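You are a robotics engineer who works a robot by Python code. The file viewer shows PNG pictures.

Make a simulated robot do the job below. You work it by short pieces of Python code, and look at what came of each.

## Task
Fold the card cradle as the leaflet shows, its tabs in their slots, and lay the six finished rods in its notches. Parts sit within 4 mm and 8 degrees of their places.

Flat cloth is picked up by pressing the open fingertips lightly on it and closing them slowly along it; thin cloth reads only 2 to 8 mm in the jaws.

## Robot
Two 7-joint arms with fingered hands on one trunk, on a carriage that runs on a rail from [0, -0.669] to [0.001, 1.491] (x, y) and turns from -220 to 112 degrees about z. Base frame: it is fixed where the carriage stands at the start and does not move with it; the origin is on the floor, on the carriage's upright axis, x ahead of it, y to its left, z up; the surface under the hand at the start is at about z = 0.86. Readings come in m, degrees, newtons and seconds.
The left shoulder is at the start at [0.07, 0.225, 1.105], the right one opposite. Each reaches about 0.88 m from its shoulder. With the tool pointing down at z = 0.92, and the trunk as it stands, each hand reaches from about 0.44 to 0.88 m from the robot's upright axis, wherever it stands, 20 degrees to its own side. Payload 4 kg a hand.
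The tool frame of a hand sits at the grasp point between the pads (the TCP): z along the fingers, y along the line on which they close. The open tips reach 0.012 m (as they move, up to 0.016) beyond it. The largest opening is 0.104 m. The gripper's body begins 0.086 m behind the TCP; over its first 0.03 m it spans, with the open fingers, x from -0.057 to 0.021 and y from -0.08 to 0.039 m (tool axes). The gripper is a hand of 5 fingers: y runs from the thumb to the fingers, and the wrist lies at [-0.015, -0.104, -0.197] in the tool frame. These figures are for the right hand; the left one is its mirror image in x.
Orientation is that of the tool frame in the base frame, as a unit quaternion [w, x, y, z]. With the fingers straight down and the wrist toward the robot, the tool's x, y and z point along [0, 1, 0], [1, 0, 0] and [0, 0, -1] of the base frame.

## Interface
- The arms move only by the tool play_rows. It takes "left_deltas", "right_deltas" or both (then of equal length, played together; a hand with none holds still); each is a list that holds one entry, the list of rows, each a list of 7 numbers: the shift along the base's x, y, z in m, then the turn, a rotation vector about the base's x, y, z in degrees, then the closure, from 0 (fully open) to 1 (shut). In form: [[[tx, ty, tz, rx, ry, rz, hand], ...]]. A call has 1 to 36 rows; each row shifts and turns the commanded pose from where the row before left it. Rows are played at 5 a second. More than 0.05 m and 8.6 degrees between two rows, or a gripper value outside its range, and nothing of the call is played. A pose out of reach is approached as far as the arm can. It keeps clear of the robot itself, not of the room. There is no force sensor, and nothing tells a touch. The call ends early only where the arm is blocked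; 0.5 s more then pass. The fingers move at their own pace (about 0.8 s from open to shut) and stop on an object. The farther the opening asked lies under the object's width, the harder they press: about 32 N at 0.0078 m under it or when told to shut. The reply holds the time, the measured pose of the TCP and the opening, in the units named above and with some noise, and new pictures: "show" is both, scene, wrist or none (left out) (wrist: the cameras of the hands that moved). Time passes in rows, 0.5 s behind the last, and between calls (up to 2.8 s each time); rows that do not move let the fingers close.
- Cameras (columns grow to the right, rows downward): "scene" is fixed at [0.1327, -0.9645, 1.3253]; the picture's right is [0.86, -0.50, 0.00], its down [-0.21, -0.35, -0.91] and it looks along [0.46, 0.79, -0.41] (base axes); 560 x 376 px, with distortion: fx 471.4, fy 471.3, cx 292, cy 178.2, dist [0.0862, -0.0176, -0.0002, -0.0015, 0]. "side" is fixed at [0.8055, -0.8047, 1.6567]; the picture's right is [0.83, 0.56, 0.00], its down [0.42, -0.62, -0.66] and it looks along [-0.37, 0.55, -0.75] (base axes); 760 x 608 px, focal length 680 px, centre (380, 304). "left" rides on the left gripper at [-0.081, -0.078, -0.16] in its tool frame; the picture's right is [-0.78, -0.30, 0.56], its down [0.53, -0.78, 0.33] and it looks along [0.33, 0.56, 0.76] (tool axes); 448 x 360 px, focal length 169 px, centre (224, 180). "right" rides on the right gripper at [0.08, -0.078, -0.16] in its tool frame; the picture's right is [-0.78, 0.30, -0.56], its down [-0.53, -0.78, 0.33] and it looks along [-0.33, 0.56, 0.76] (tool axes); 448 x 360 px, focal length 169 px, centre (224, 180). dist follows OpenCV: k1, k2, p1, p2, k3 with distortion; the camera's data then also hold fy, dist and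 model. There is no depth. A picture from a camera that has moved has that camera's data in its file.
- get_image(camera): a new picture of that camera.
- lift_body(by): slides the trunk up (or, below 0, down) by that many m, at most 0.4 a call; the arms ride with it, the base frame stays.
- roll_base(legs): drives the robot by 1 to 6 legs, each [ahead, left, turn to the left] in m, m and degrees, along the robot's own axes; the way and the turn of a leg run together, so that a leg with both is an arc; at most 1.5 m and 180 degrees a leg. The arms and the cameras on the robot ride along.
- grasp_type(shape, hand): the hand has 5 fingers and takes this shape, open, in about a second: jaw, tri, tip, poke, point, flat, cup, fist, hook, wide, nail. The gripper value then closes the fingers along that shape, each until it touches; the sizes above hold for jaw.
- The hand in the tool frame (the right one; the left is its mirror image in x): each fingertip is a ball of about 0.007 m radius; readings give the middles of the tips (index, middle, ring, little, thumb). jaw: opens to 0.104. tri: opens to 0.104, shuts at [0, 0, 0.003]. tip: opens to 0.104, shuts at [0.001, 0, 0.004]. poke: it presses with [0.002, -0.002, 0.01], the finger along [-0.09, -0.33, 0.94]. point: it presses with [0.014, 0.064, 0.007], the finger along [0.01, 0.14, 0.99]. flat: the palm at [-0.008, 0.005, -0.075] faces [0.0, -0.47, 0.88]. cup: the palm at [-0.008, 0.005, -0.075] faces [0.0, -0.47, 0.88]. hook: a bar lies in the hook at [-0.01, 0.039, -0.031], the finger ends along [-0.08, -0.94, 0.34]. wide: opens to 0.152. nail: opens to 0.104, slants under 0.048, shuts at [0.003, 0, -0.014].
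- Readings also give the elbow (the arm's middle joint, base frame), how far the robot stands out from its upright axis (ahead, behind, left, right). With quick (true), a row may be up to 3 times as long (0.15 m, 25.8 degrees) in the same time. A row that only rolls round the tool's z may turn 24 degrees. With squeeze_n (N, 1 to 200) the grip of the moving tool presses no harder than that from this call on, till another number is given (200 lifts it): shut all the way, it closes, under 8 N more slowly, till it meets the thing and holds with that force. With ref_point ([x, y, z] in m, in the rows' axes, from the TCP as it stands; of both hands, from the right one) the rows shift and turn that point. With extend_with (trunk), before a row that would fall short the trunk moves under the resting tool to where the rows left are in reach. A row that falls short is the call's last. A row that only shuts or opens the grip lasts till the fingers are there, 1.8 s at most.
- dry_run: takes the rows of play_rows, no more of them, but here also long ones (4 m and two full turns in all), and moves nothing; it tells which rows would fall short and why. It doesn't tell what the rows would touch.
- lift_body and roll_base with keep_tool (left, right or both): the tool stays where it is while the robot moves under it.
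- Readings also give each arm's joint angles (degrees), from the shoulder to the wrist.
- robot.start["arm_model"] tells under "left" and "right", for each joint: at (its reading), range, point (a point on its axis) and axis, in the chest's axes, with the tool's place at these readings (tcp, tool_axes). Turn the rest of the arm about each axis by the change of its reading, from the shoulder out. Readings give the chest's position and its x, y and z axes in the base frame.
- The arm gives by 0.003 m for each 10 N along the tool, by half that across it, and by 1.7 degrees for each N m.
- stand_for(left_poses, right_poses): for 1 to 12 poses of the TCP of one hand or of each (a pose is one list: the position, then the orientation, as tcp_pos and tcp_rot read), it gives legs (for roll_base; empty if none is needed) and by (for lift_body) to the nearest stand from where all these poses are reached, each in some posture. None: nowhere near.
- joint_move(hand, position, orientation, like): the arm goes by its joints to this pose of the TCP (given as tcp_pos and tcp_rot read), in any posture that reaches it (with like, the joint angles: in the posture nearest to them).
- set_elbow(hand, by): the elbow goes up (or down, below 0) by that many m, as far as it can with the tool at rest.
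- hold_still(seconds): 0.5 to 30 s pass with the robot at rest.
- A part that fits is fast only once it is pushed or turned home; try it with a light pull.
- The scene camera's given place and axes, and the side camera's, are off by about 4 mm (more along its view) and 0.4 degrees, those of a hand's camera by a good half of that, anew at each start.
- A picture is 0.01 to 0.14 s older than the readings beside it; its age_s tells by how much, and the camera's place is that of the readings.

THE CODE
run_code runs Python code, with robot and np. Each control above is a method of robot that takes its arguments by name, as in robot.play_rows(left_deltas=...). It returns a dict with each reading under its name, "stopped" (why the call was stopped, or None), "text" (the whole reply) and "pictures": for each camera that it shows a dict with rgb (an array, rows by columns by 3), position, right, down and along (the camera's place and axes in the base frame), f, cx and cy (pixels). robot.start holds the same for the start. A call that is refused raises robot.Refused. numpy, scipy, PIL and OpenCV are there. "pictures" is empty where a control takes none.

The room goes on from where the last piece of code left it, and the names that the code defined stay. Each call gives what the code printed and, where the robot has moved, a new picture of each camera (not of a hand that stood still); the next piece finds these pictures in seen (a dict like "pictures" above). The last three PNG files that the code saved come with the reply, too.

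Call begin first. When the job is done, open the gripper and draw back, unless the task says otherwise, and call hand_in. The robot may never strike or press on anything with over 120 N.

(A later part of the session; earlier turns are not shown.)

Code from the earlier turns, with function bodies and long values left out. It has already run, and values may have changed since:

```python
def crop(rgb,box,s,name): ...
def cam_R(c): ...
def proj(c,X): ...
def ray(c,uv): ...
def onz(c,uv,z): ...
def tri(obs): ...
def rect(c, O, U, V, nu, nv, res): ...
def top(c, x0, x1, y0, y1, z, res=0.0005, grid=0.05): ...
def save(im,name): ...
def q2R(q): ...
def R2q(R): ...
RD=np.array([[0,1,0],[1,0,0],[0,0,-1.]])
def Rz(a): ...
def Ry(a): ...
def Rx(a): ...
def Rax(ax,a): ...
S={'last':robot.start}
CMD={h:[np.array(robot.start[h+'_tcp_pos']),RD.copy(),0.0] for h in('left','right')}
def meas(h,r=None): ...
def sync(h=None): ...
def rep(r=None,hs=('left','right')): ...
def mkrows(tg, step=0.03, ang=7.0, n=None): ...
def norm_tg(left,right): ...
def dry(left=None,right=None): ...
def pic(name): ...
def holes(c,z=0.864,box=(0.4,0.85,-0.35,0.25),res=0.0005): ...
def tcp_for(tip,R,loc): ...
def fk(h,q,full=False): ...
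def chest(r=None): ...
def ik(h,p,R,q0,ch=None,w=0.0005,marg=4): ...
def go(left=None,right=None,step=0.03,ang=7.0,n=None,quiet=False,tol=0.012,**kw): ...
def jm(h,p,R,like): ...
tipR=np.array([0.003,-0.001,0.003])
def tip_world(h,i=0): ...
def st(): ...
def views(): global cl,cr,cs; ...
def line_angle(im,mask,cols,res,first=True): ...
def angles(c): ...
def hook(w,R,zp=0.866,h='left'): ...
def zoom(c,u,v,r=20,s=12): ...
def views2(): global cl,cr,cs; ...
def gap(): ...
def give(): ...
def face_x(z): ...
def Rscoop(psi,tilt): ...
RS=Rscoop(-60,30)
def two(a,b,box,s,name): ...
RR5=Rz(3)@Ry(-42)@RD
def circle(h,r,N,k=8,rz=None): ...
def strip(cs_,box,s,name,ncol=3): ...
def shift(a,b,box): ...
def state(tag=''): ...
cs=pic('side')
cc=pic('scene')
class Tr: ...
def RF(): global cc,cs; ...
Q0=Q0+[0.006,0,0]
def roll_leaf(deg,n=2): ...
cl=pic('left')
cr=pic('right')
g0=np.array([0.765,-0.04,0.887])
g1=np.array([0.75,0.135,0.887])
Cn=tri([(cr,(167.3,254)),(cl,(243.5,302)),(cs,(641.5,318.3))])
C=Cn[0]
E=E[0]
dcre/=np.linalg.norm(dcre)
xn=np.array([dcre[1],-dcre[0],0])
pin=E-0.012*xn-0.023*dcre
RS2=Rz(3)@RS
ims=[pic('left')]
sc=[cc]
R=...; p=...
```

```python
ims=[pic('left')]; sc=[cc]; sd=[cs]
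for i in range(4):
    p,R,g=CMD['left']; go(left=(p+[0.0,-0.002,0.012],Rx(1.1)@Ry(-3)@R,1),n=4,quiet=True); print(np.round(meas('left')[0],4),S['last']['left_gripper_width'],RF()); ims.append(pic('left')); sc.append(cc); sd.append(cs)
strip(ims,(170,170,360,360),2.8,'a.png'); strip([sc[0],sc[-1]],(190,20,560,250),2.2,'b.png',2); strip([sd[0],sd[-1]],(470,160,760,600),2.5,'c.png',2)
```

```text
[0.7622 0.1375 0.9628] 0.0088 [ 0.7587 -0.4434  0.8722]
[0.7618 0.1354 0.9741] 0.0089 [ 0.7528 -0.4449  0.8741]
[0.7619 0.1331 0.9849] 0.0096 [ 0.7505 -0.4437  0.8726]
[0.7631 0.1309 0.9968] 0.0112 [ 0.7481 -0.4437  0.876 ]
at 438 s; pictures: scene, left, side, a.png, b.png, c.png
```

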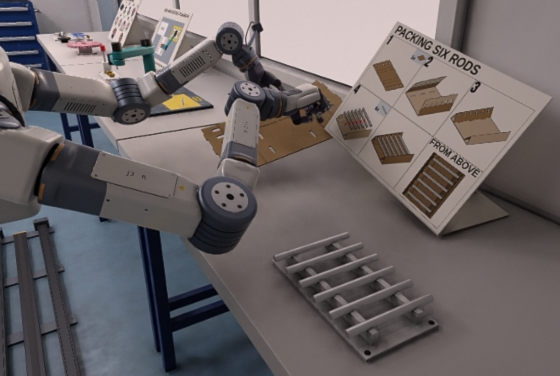

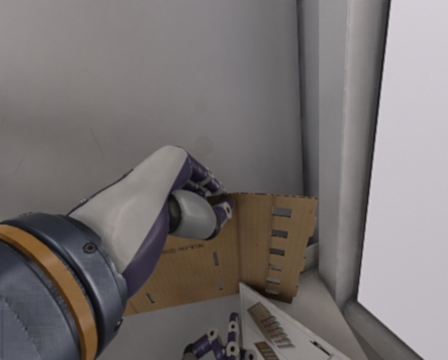

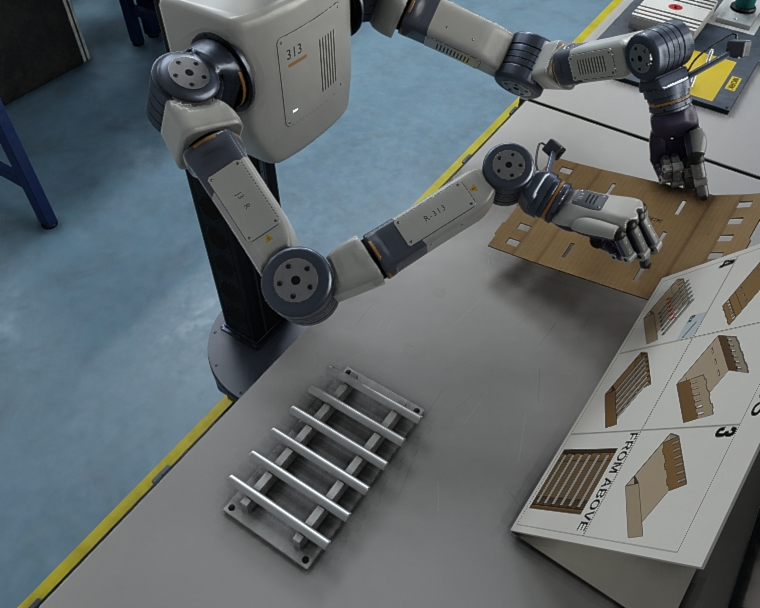

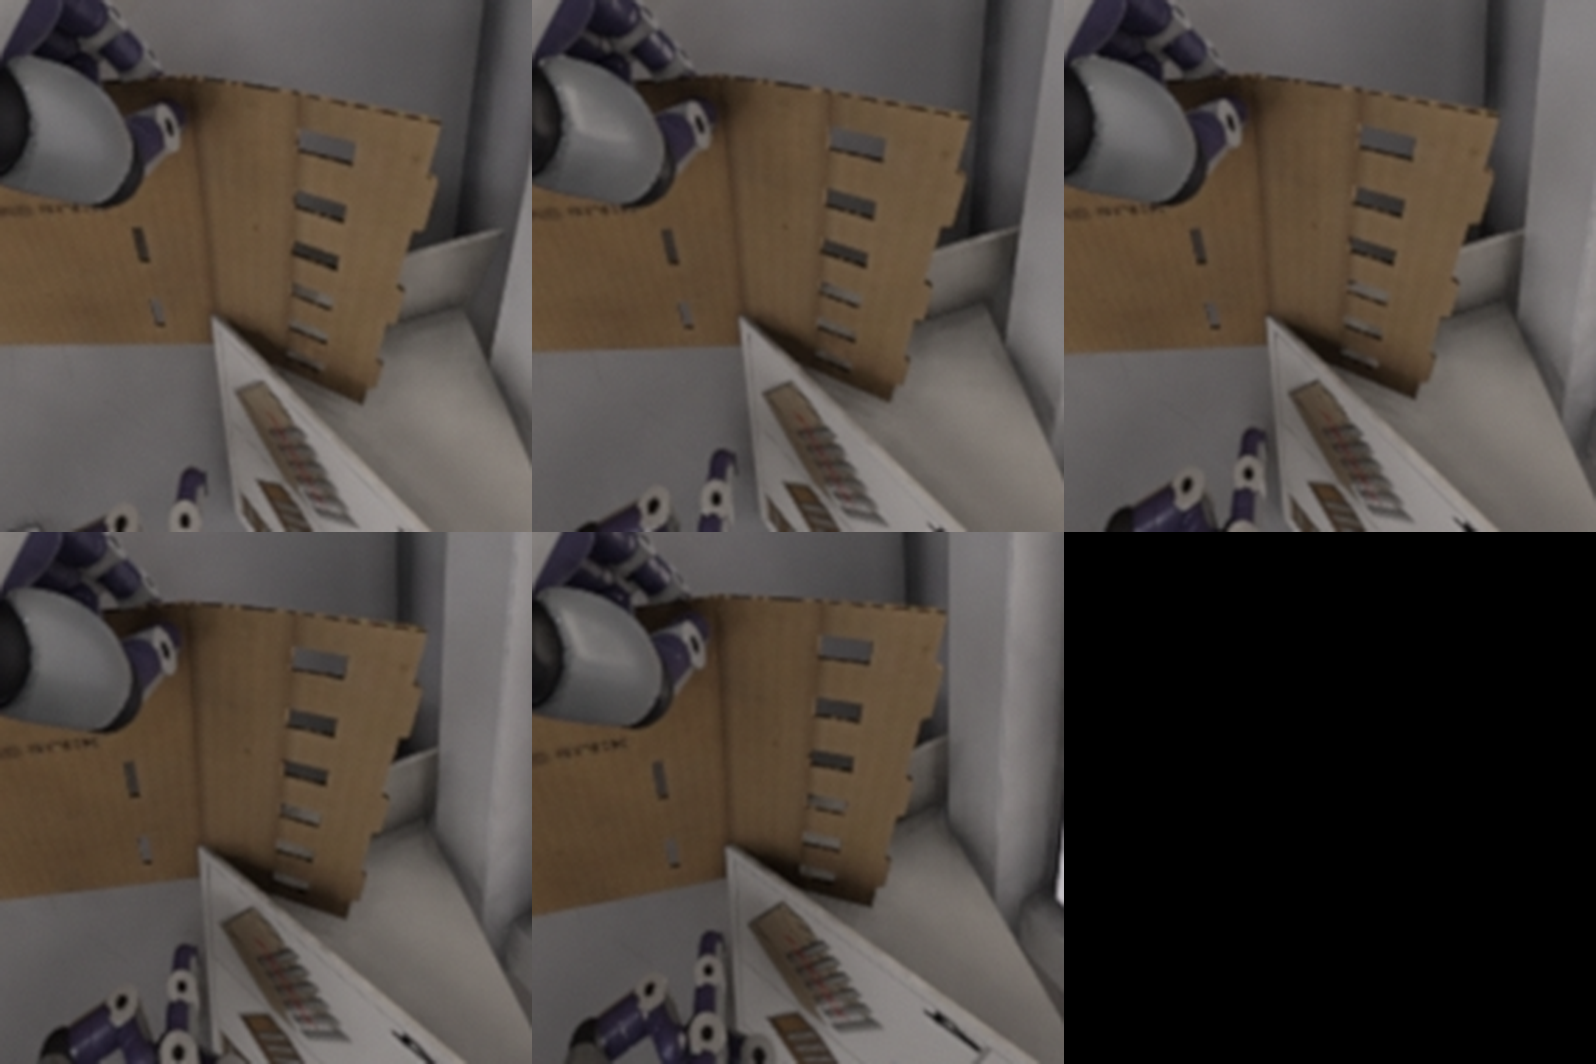

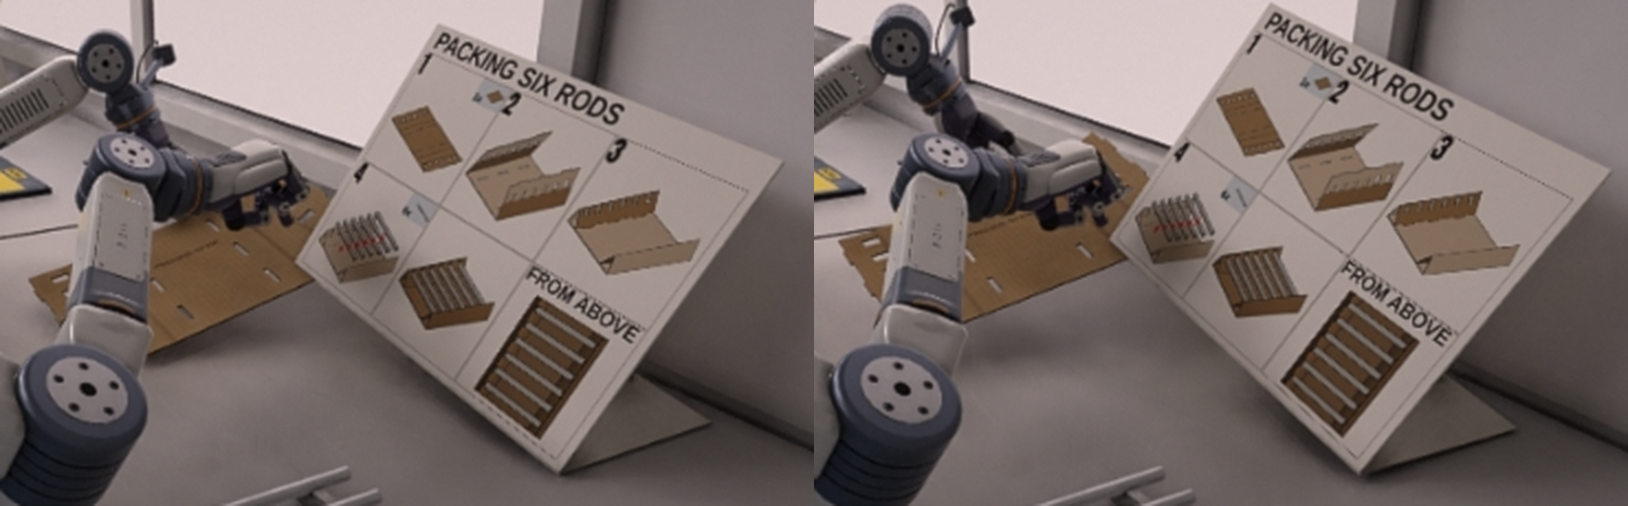

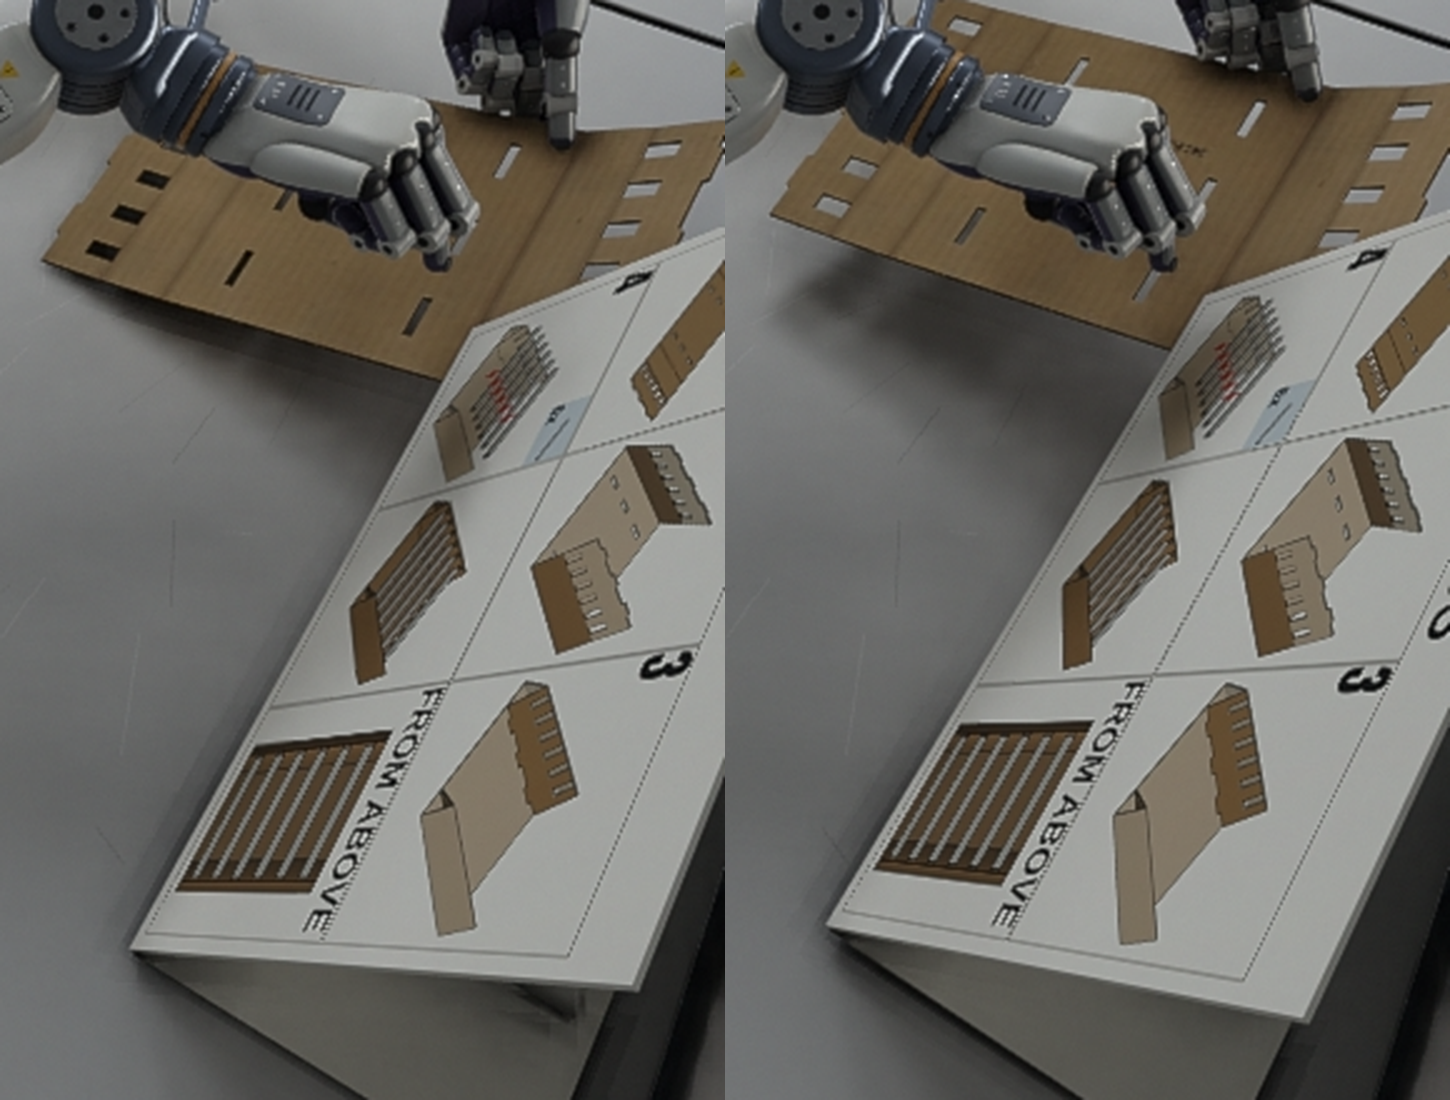

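```python
p,R,g=CMD['left']; go(left=(p+[0.0,0.002,-0.015],Rx(-1.4)@Ry(8)@R,1),n=6,quiet=True)
go(right=(tcp_for([0.755,-0.015,1.01],RR5,tipR),RR5,0),step=0.02,quiet=True)
print(RF()); cl=pic('left'); cr=pic('right'); rep()
g0=np.array([0.765,-0.025,0.953]); g1=meas('left')[0]+[0.01,0.02,0]
save(np.vstack([np.hstack([zoom(c,*np.round(proj(c,g)).astype(int),20,12) for c in(cr,cl,cs)]) for g in(g0,g1)]),'a.png')
```

```text
[ 0.748  -0.4447  0.8734]
left p [0.7624 0.1327 0.9851] err mm [-0.2 -2.8  2.1] rot err [-0.   0.2  0.2] w 0.0128 q [70.0, 17.9, -36.6, 66.4, 47.1, -91.2, 142.8] elb [0.3835, 0.3192, 1.0112]
right p [ 0.7535 -0.0188  1.0117] err mm [-0.4 -0.7 -1.2] rot err [-0.  -0.  -0.1] w 0.0 q [67.1, 15.6, -60.2, 86.7, -1.6, -64.9, 61.4] elb [0.3799, -0.2992, 0.9857]
t 440.9 stopped None chest [0.0008, 0.0008, 1.1059]
at 441 s; pictures: scene, right, left, side, a.png
```

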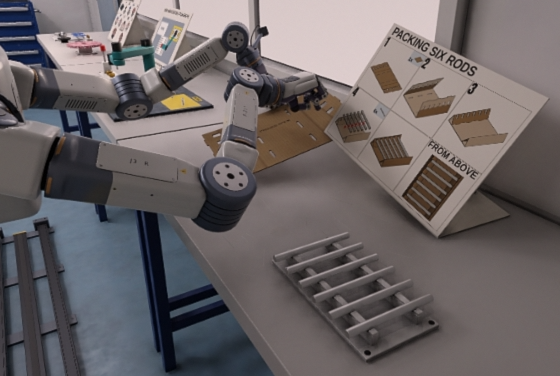

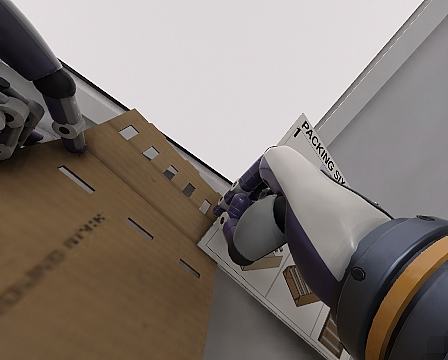

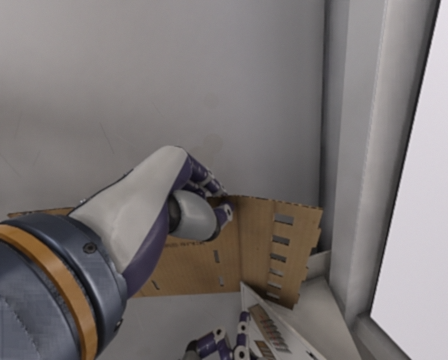

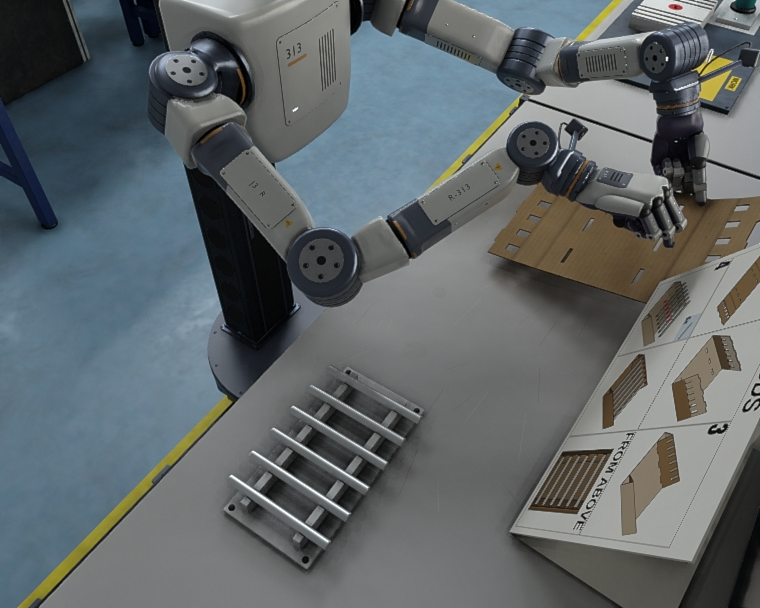

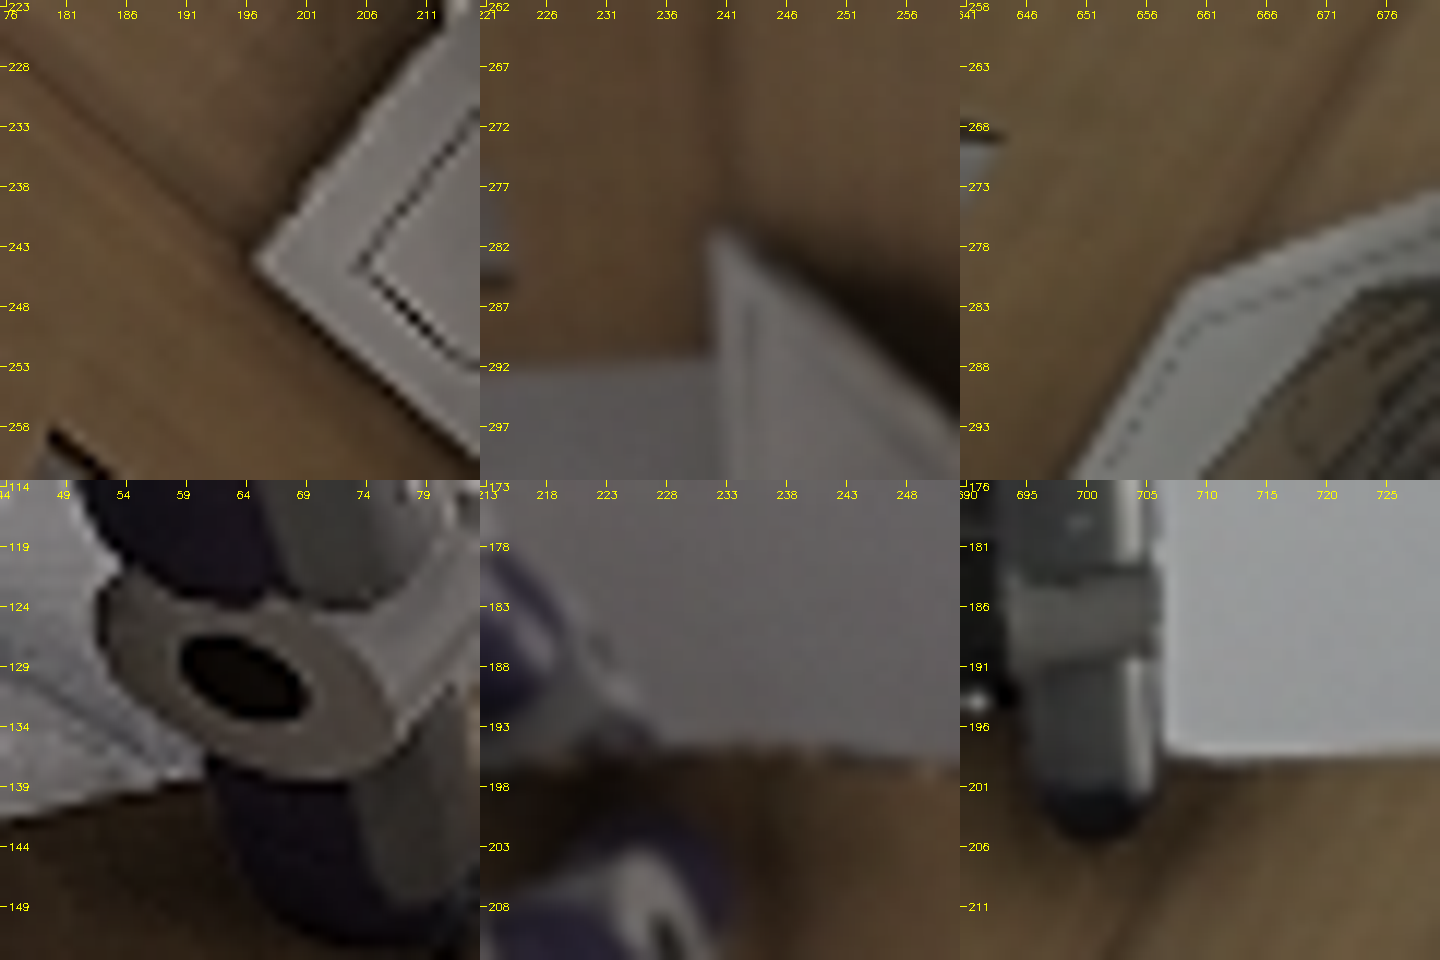

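```python
Cn=tri([(cr,(196.3,244.3)),(cl,(239.5,280.3)),(cs,(659.3,281.3))]); E=tri([(cl,(236,194.5)),(cs,(711,198.7))]); print(Cn,E)
C=Cn[0]; dcre=E[0]-C; dcre/=np.linalg.norm(dcre); print(dcre)
rollang=np.degrees(np.arcsin(dcre[2])); Rr_=Rx(rollang)
ub=Rr_@np.array([0.5,0,0.866]); nb=Rr_@np.array([0.866,0,-0.5])
RR8=Rr_@Rz(-4)@Ry(-48)@RD
tip=C+0.036*ub+0.003*nb+0.012*dcre
go(right=[(tcp_for(tip-0.025*nb,RR8,tipR),RR8,0),(tcp_for(tip,RR8,tipR),RR8,0)],step=0.008)
p,R,g=CMD['right']; go(right=(p-0.005*dcre,R,0),n=2,quiet=True); state('edge')
cr0=pic('right'); cl0=pic('left')
for i in range(10):
    p,R,g=CMD['left']
    go(left=(p+0.002*dcre,R,1),n=2,quiet=True); state(i)
    if give()[0]<-9.5: break
cr=pic('right'); cl=pic('left')
two(cr0,cr,(20,80,290,300),3,'a.png'); two(cl0,cl,(170,160,380,360),3.5,'b.png')
```

```text
(array([ 0.76498737, -0.02669089,  0.94906922]), [array([-1. ,  1.4]), array([0.9, 0.8]), array([ 0.3, -0.5])]) (array([0.77532398, 0.14877914, 0.9837229 ]), [array([-0.3,  0.1]), array([0.3, 0. ])])
[0.05769564 0.97941705 0.1934256 ]
right p [ 0.7846 -0.0242  0.983 ] err mm [ 0.1 -0.2  0.4] rot err [-0.3 -0.1  0.2] w 0.0 q [61.7, 11.5, -58.3, 78.5, -17.1, -60.5, 78.4] elb [0.3701, -0.2768, 0.9527]
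t 442.8 stopped None chest [0.0011, -0.0001, 1.1056]
edge [0.7625 0.1328 0.9852] [ 0.7828 -0.0291  0.9814] dy 161.9 (np.float64(-2.5), array([-0.1, -2.7,  2.2]), array([-1.4, -0.2, -0.3])) 0.0128
0 [0.7626 0.134  0.9846] [ 0.7828 -0.0291  0.9816] dy 163.1 (np.float64(-3.3), array([-0.1, -3.5,  1.2]), array([-1.4, -0.2, -0.1])) 0.0128
1 [0.763  0.1353 0.9857] [ 0.7828 -0.0289  0.9817] dy 164.2 (np.float64(-4.2), array([ 0.2, -4.1,  1.9]), array([-1.4,  0. ,  0. ])) 0.0128
2 [0.7642 0.1379 0.9858] [ 0.7832 -0.0285  0.9831] dy 166.4 (np.float64(-3.9), array([ 1.3, -3.5,  1.6]), array([-1. ,  0.4,  1.4])) 0.0126
3 [0.7642 0.1396 0.9867] [ 0.7831 -0.0269  0.9815] dy 166.5 (np.float64(-5.8), array([ 1.2, -3.7,  2.2]), array([-1.1,  2. , -0.2])) 0.0123
4 [0.7644 0.1404 0.9863] [ 0.7833 -0.0266  0.9817] dy 167.0 (np.float64(-7.2), array([ 1.3, -4.9,  1.4]), array([-0.9,  2.3,  0. ])) 0.0122
5 [0.7636 0.141  0.9866] [ 0.7835 -0.0269  0.9832] dy 167.9 (np.float64(-8.3), array([ 0.4, -6.3,  1.3]), array([-0.7,  2. ,  1.5])) 0.0122
6 [0.7653 0.1418 0.9865] [ 0.7834 -0.0251  0.9835] dy 166.9 (np.float64(-11.2), array([ 1.9, -7.4,  0.8]), array([-0.8,  3.8,  1.8])) 0.0122
at 451 s; pictures: scene, right, left, side, a.png, b.png
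```

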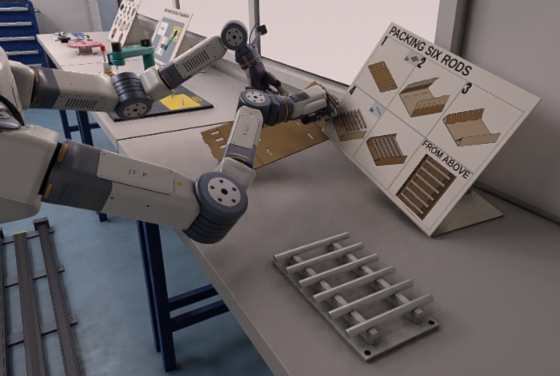

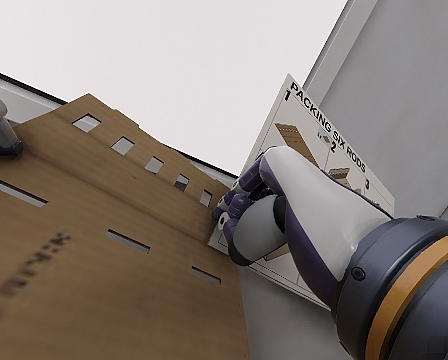

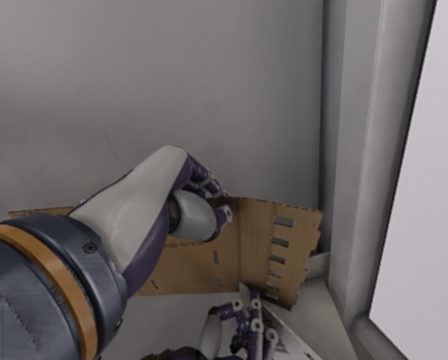

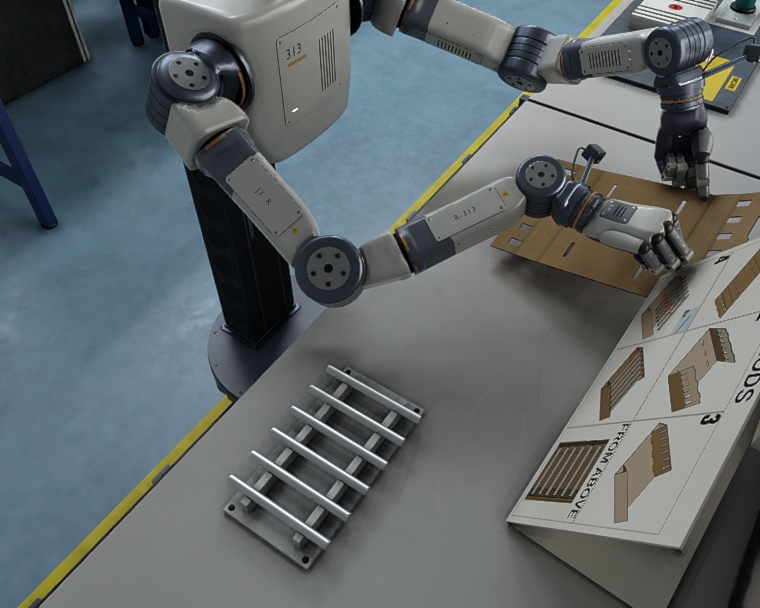

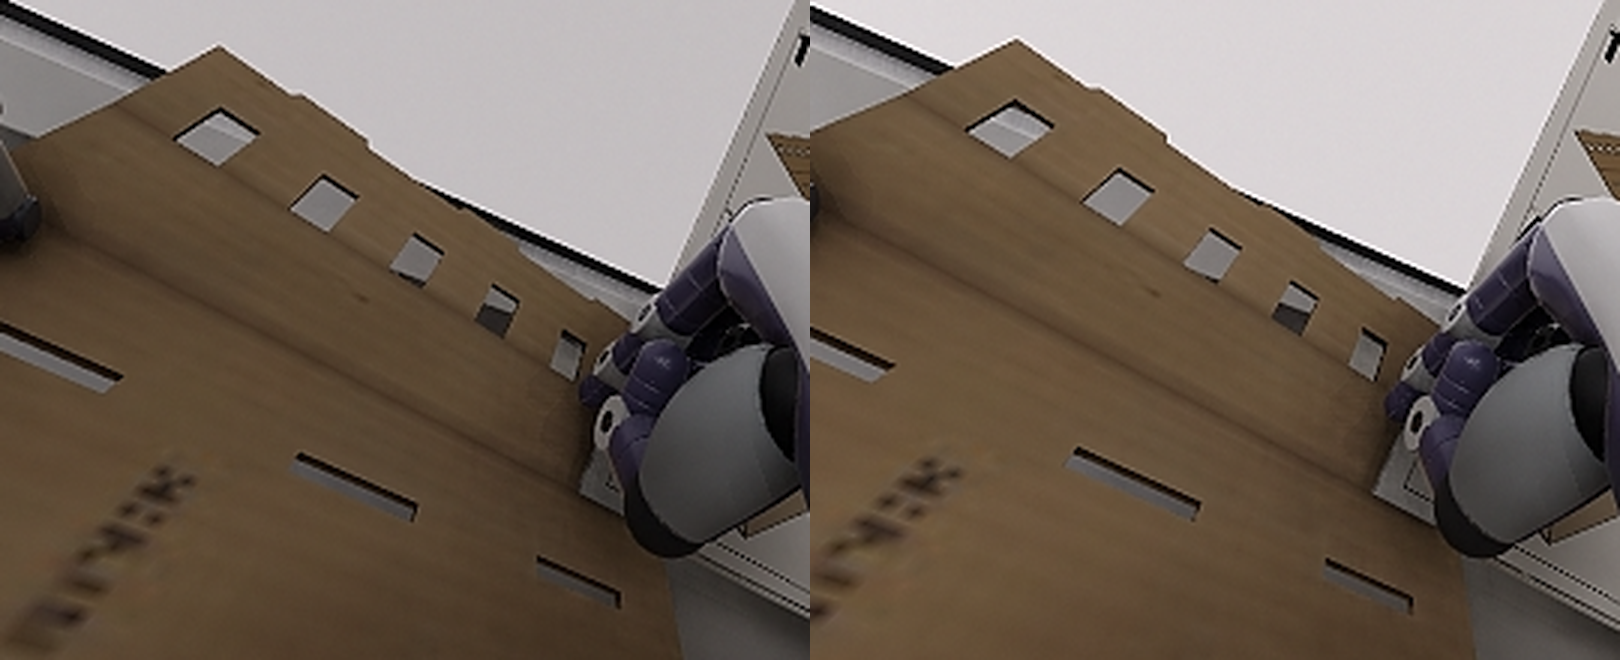

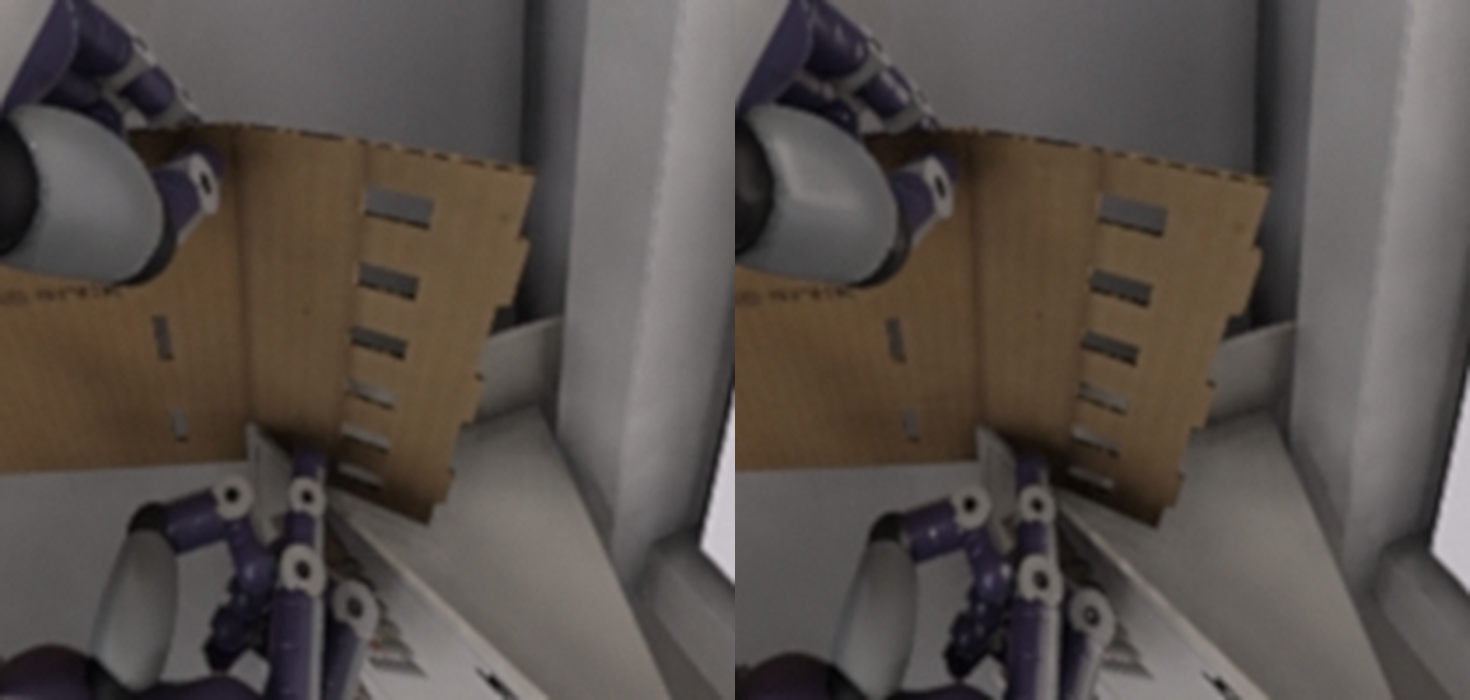

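```python
tC=Tr(cr,(207.3,245),6); tS=Tr(cr,(192.3,270),6); tS2=Tr(cr,(150,251),6)
def ov():
    global cr
    cr=pic('right'); a=tC(cr,10); b=tS(cr,10); c=tS2(cr,10); d=(b-c); n=np.linalg.norm(d); d/=n
    return 'along %.1f across %.1f scale %.1f q %.2f'%((a-b)@d,np.cross(d,a-b),n,tC.q)
print(ov())
def liss(h,ax,az,ap,N=35,f=(3,4,1)):
    p,R,g=CMD[h]; p=p.copy(); R=R.copy(); pts=[]
    for i in range(1,N+1):
        t=2*np.pi*i/N
        pts.append((p+[ax*np.sin(f[0]*t),-0.2*az*np.sin(f[1]*t),az*np.sin(f[1]*t)],Rax(dcre,ap*np.sin(f[2]*t))@R,g))
    go(**{h:pts},quiet=True,tol=0.02)
for a in [(0.003,0.003,4),(0.005,0.005,7)]:
    liss('left',*a); state(a); print(ov())
cl=pic('left')
two(cr0,cr,(20,80,290,300),3,'a.png'); two(cl0,cl,(170,160,380,360),3.5,'b.png')
```

```text
along 3.5 across -28.9 scale 46.3 q 0.98
(0.003, 0.003, 4) [0.7625 0.1428 0.9872] [ 0.7833 -0.0265  0.9824] dy 169.3 (np.float64(-8.8), array([-0.9, -6.4,  1.5]), array([-0.9,  2.4,  0.7])) 0.0105
along 4.0 across -29.1 scale 46.1 q 0.95
(0.005, 0.005, 7) [0.7627 0.145  0.9869] [ 0.7829 -0.0267  0.9827] dy 171.7 (np.float64(-6.4), array([-0.7, -4.2,  1.2]), array([-1.3,  2.2,  1. ])) 0.0104
along 4.1 across -29.8 scale 47.5 q 0.90
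at 466 s; pictures: scene, side, a.png, b.png
```

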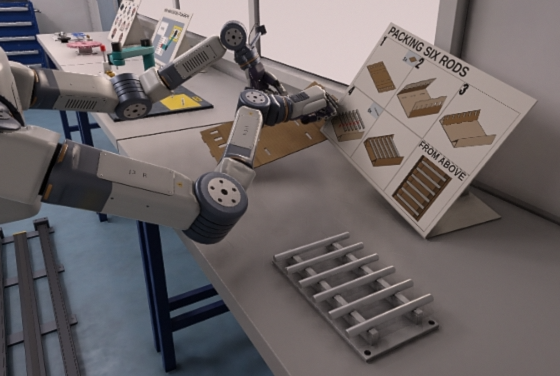

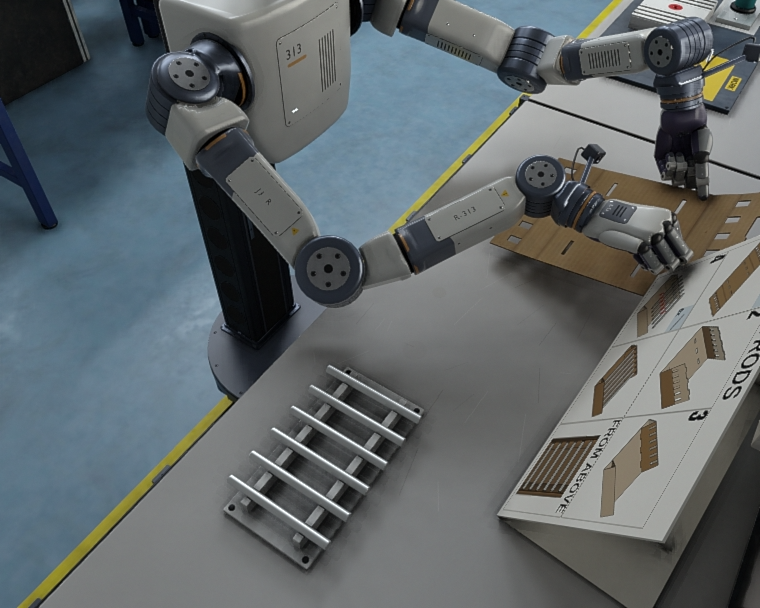

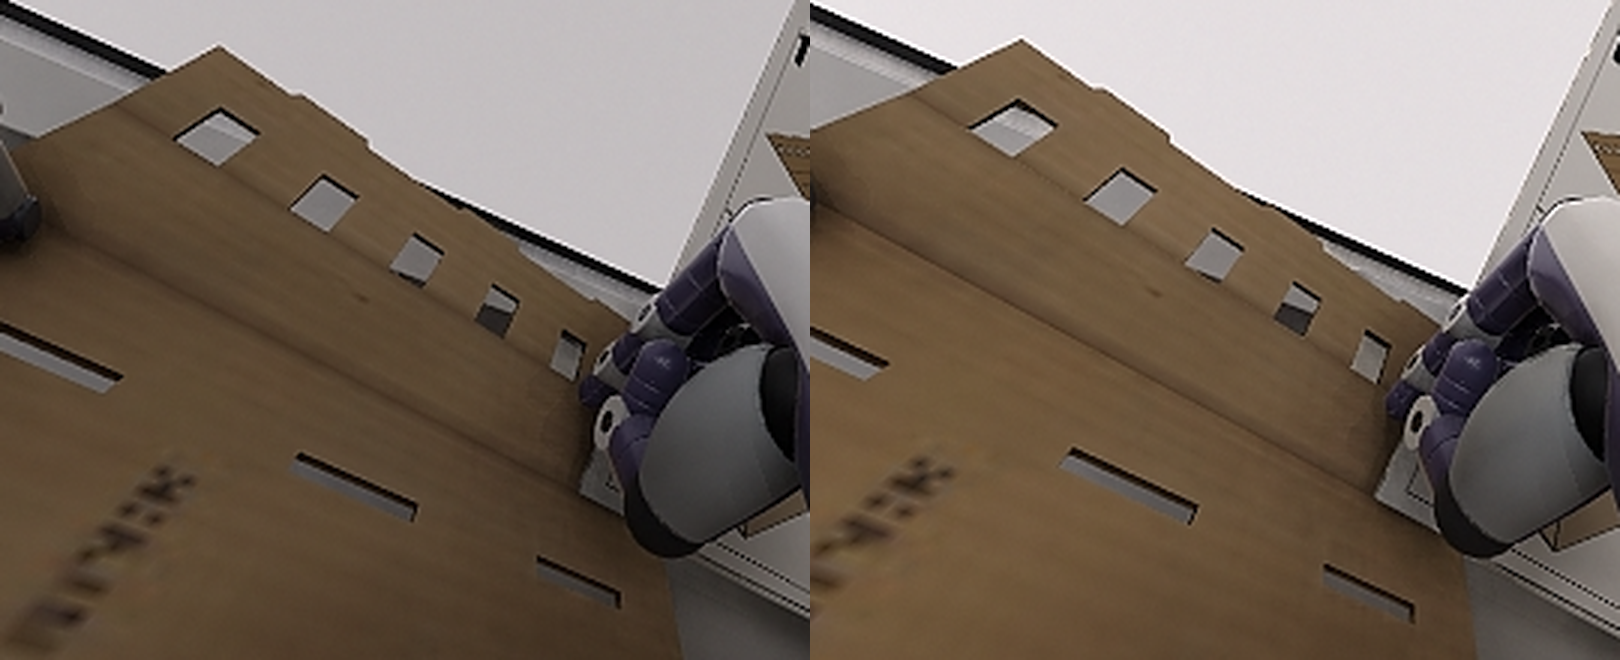

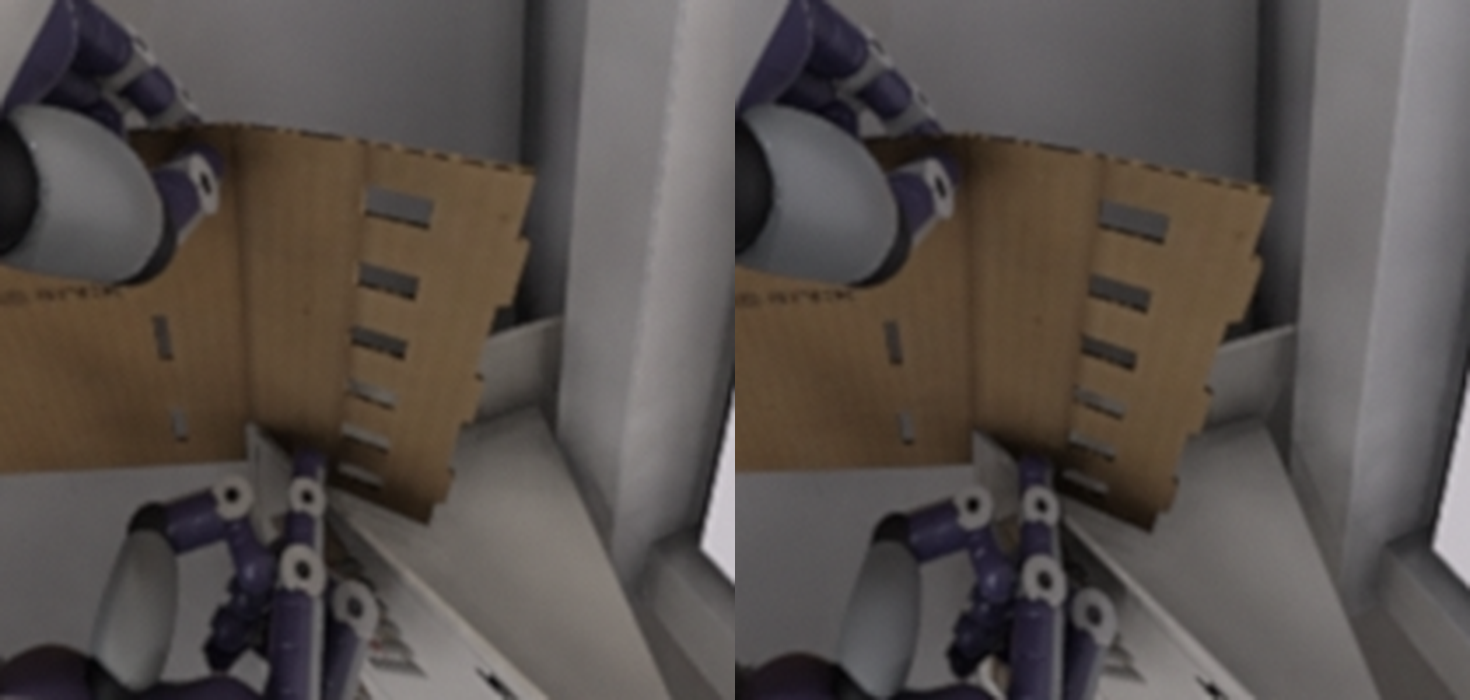

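```python
p,R,g=CMD['left']; go(left=(p+0.002*dcre,R,1),n=2,quiet=True); state(); print(ov())
pr0=CMD['right'][0].copy()
for i in range(5):
    p,R,g=CMD['right']; go(right=(p+Rr_@np.array([0,0,-0.002]),R,0),n=2,quiet=True,tol=0.02); state('down'); print('    ',ov(),S['last']['right_fingertips'][0])
cl=pic('left')
two(cr0,cr,(20,80,290,300),3,'a.png'); two(cl0,cl,(170,160,380,360),3.5,'b.png')
```

```text
[0.7643 0.1453 0.9871] [ 0.783  -0.0264  0.9826] dy 171.7 (np.float64(-8.4), array([ 0.8, -5.9,  1. ]), array([-1.2,  2.5,  0.9])) 0.0104
along 4.1 across -29.5 scale 47.2 q 0.97
down [0.7641 0.1453 0.9873] [ 0.7821 -0.0258  0.9826] dy 171.1 (np.float64(-8.6), array([ 0.6, -5.9,  1.2]), array([-2.1,  2.7,  2.9])) 0.0104
     along 3.6 across -29.3 scale 48.5 q 0.93 [0.0033, -0.0055, 0.0]
down [0.764  0.1453 0.9873] [ 0.7824 -0.0255  0.9789] dy 170.8 (np.float64(-8.5), array([ 0.5, -5.9,  1.2]), array([-1.8,  2.7,  1.1])) 0.0104
     along 4.3 across -29.2 scale 46.8 q 0.92 [0.0033, -0.0049, 0.0004]
down [0.7638 0.1456 0.987 ] [ 0.7829 -0.0249  0.9778] dy 170.5 (np.float64(-8.4), array([ 0.3, -5.6,  0.9]), array([-1.3,  2.9,  2. ])) 0.0104
     along 3.9 across -28.8 scale 47.6 q 0.93 [0.0041, -0.0058, -0.0002]
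down [0.7638 0.1457 0.9872] [ 0.7828 -0.0237  0.9753] dy 169.4 (np.float64(-9.2), array([ 0.3, -5.5,  1.1]), array([-1.4,  3.7,  1.5])) 0.0104
     along 3.3 across -28.5 scale 47.7 q 0.91 [0.0033, -0.0103, -0.0005]
down [0.7632 0.1461 0.9863] [ 0.7818 -0.0236  0.9735] dy 169.7 (np.float64(-8.5), array([-0.3, -5.1,  0.2]), array([-2.4,  3.4,  1.6])) 0.0104
     along 3.7 across -27.7 scale 46.8 q 0.85 [0.0034, -0.0049, 0.0007]
at 471 s; pictures: scene, right, side, a.png, b.png
```

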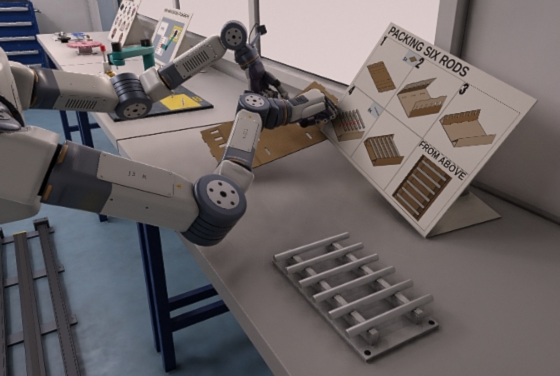

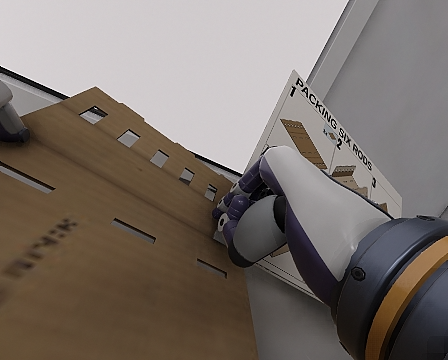

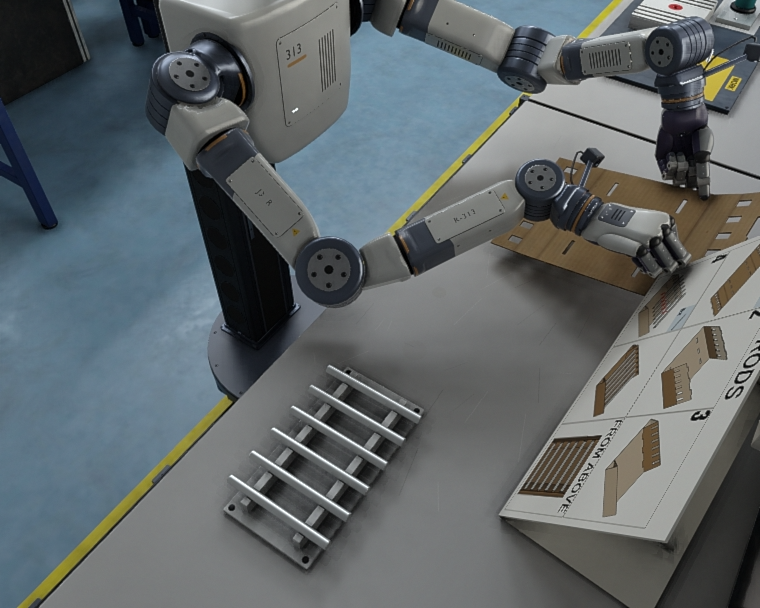

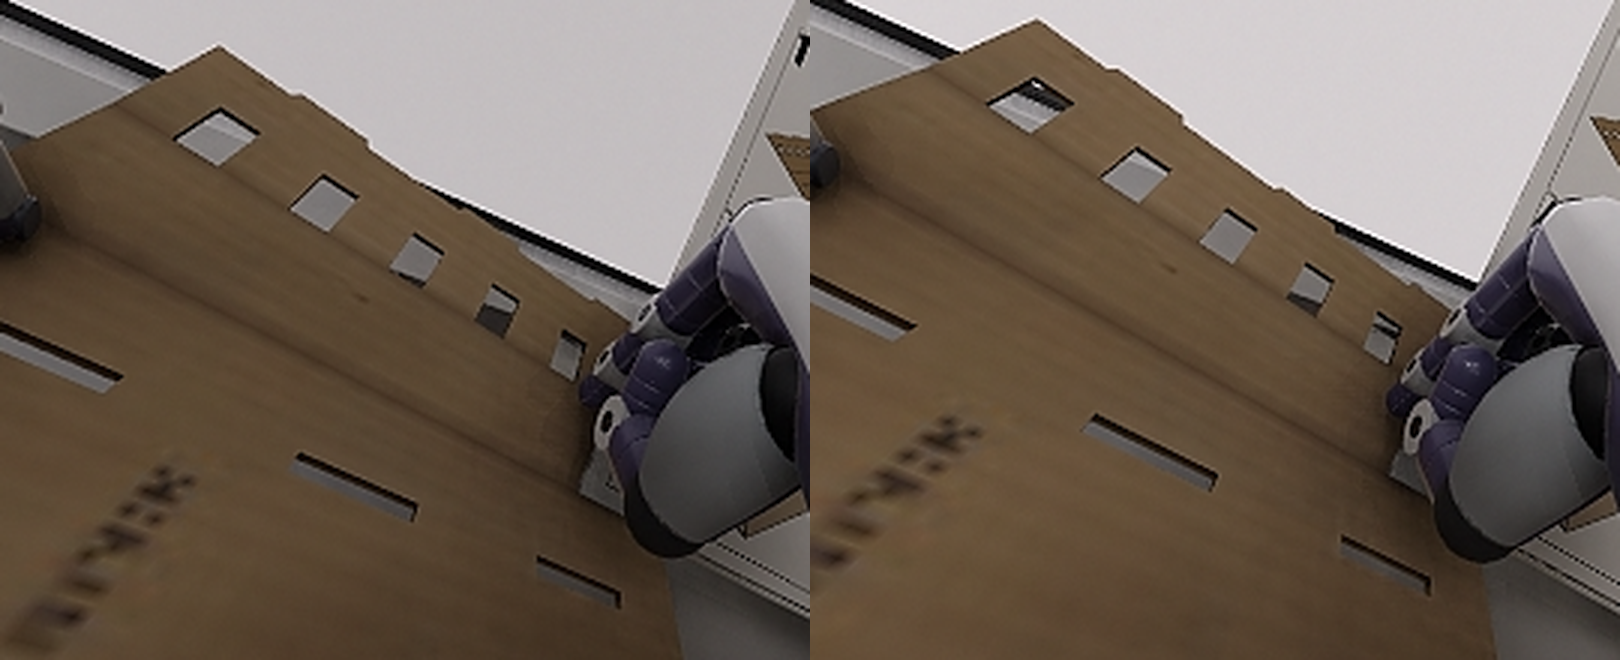

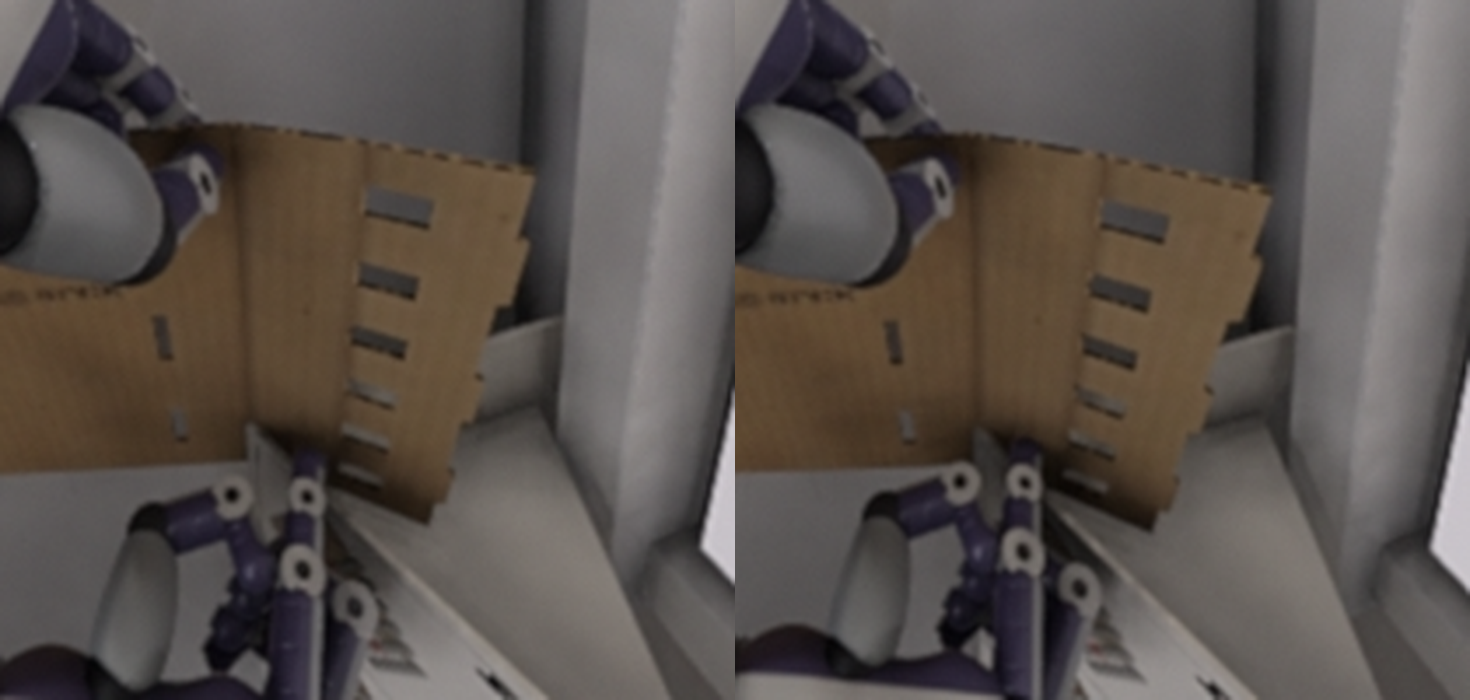

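```python
p,R,g=CMD['left']; go(left=(p-0.009*dcre,R,1),n=3,quiet=True)
p,R,g=CMD['right']; go(right=[(p+0.008*dcre+[0,0,0.004],R,0),(p+0.008*dcre-0.04*nb+[0,0,0.02],R,0),(tcp_for([0.70,-0.12,1.06],RR5,tipR),RR5,0)],step=0.015,quiet=True)
p,R,g=CMD['left']
go(left=([0.725,p[1]+0.008,0.889],RS,1),step=0.007); print(RF())
p,R,g=CMD['left']; go(left=(p+[0,0,0.001],R,0.76),n=5,quiet=True)
p,R,g=CMD['left']; go(left=[(p+[-0.003,0.04,0],R,0.76),(p+[-0.01,0.05,0.08],R,0.76)],step=0.015)
print(RF()); cl=pic('left'); cr=pic('right')
save(top(cs,0.3,0.95,-0.6,0.25,0.863,0.0007),'a.png')
```

```text
left p [0.7261 0.1481 0.8913] err mm [ 1.1 -2.3  2.3] rot err [ 0.  -0.  -0.1] w 0.0115 q [62.3, 19.3, -32.3, 62.8, 55.9, -95.2, 142.4] elb [0.3647, 0.3275, 0.9679]
t 479.2 stopped None chest [-0.0005, 0.0004, 1.1044]
[ 0.7461 -0.4411  0.8895]
left p [0.7142 0.1989 0.9714] err mm [-0.8 -1.5  1.4] rot err [ 0.1  0.  -0.1] w 0.0243 q [68.3, 23.6, -28.3, 64.5, 58.8, -104.8, 141.5] elb [0.3691, 0.3552, 1.0071]
t 483.4 stopped None chest [-0.0007, 0.0004, 1.1044]
[ 0.7446 -0.441   0.8857]
at 484 s; pictures: scene, right, left, side, a.png
```

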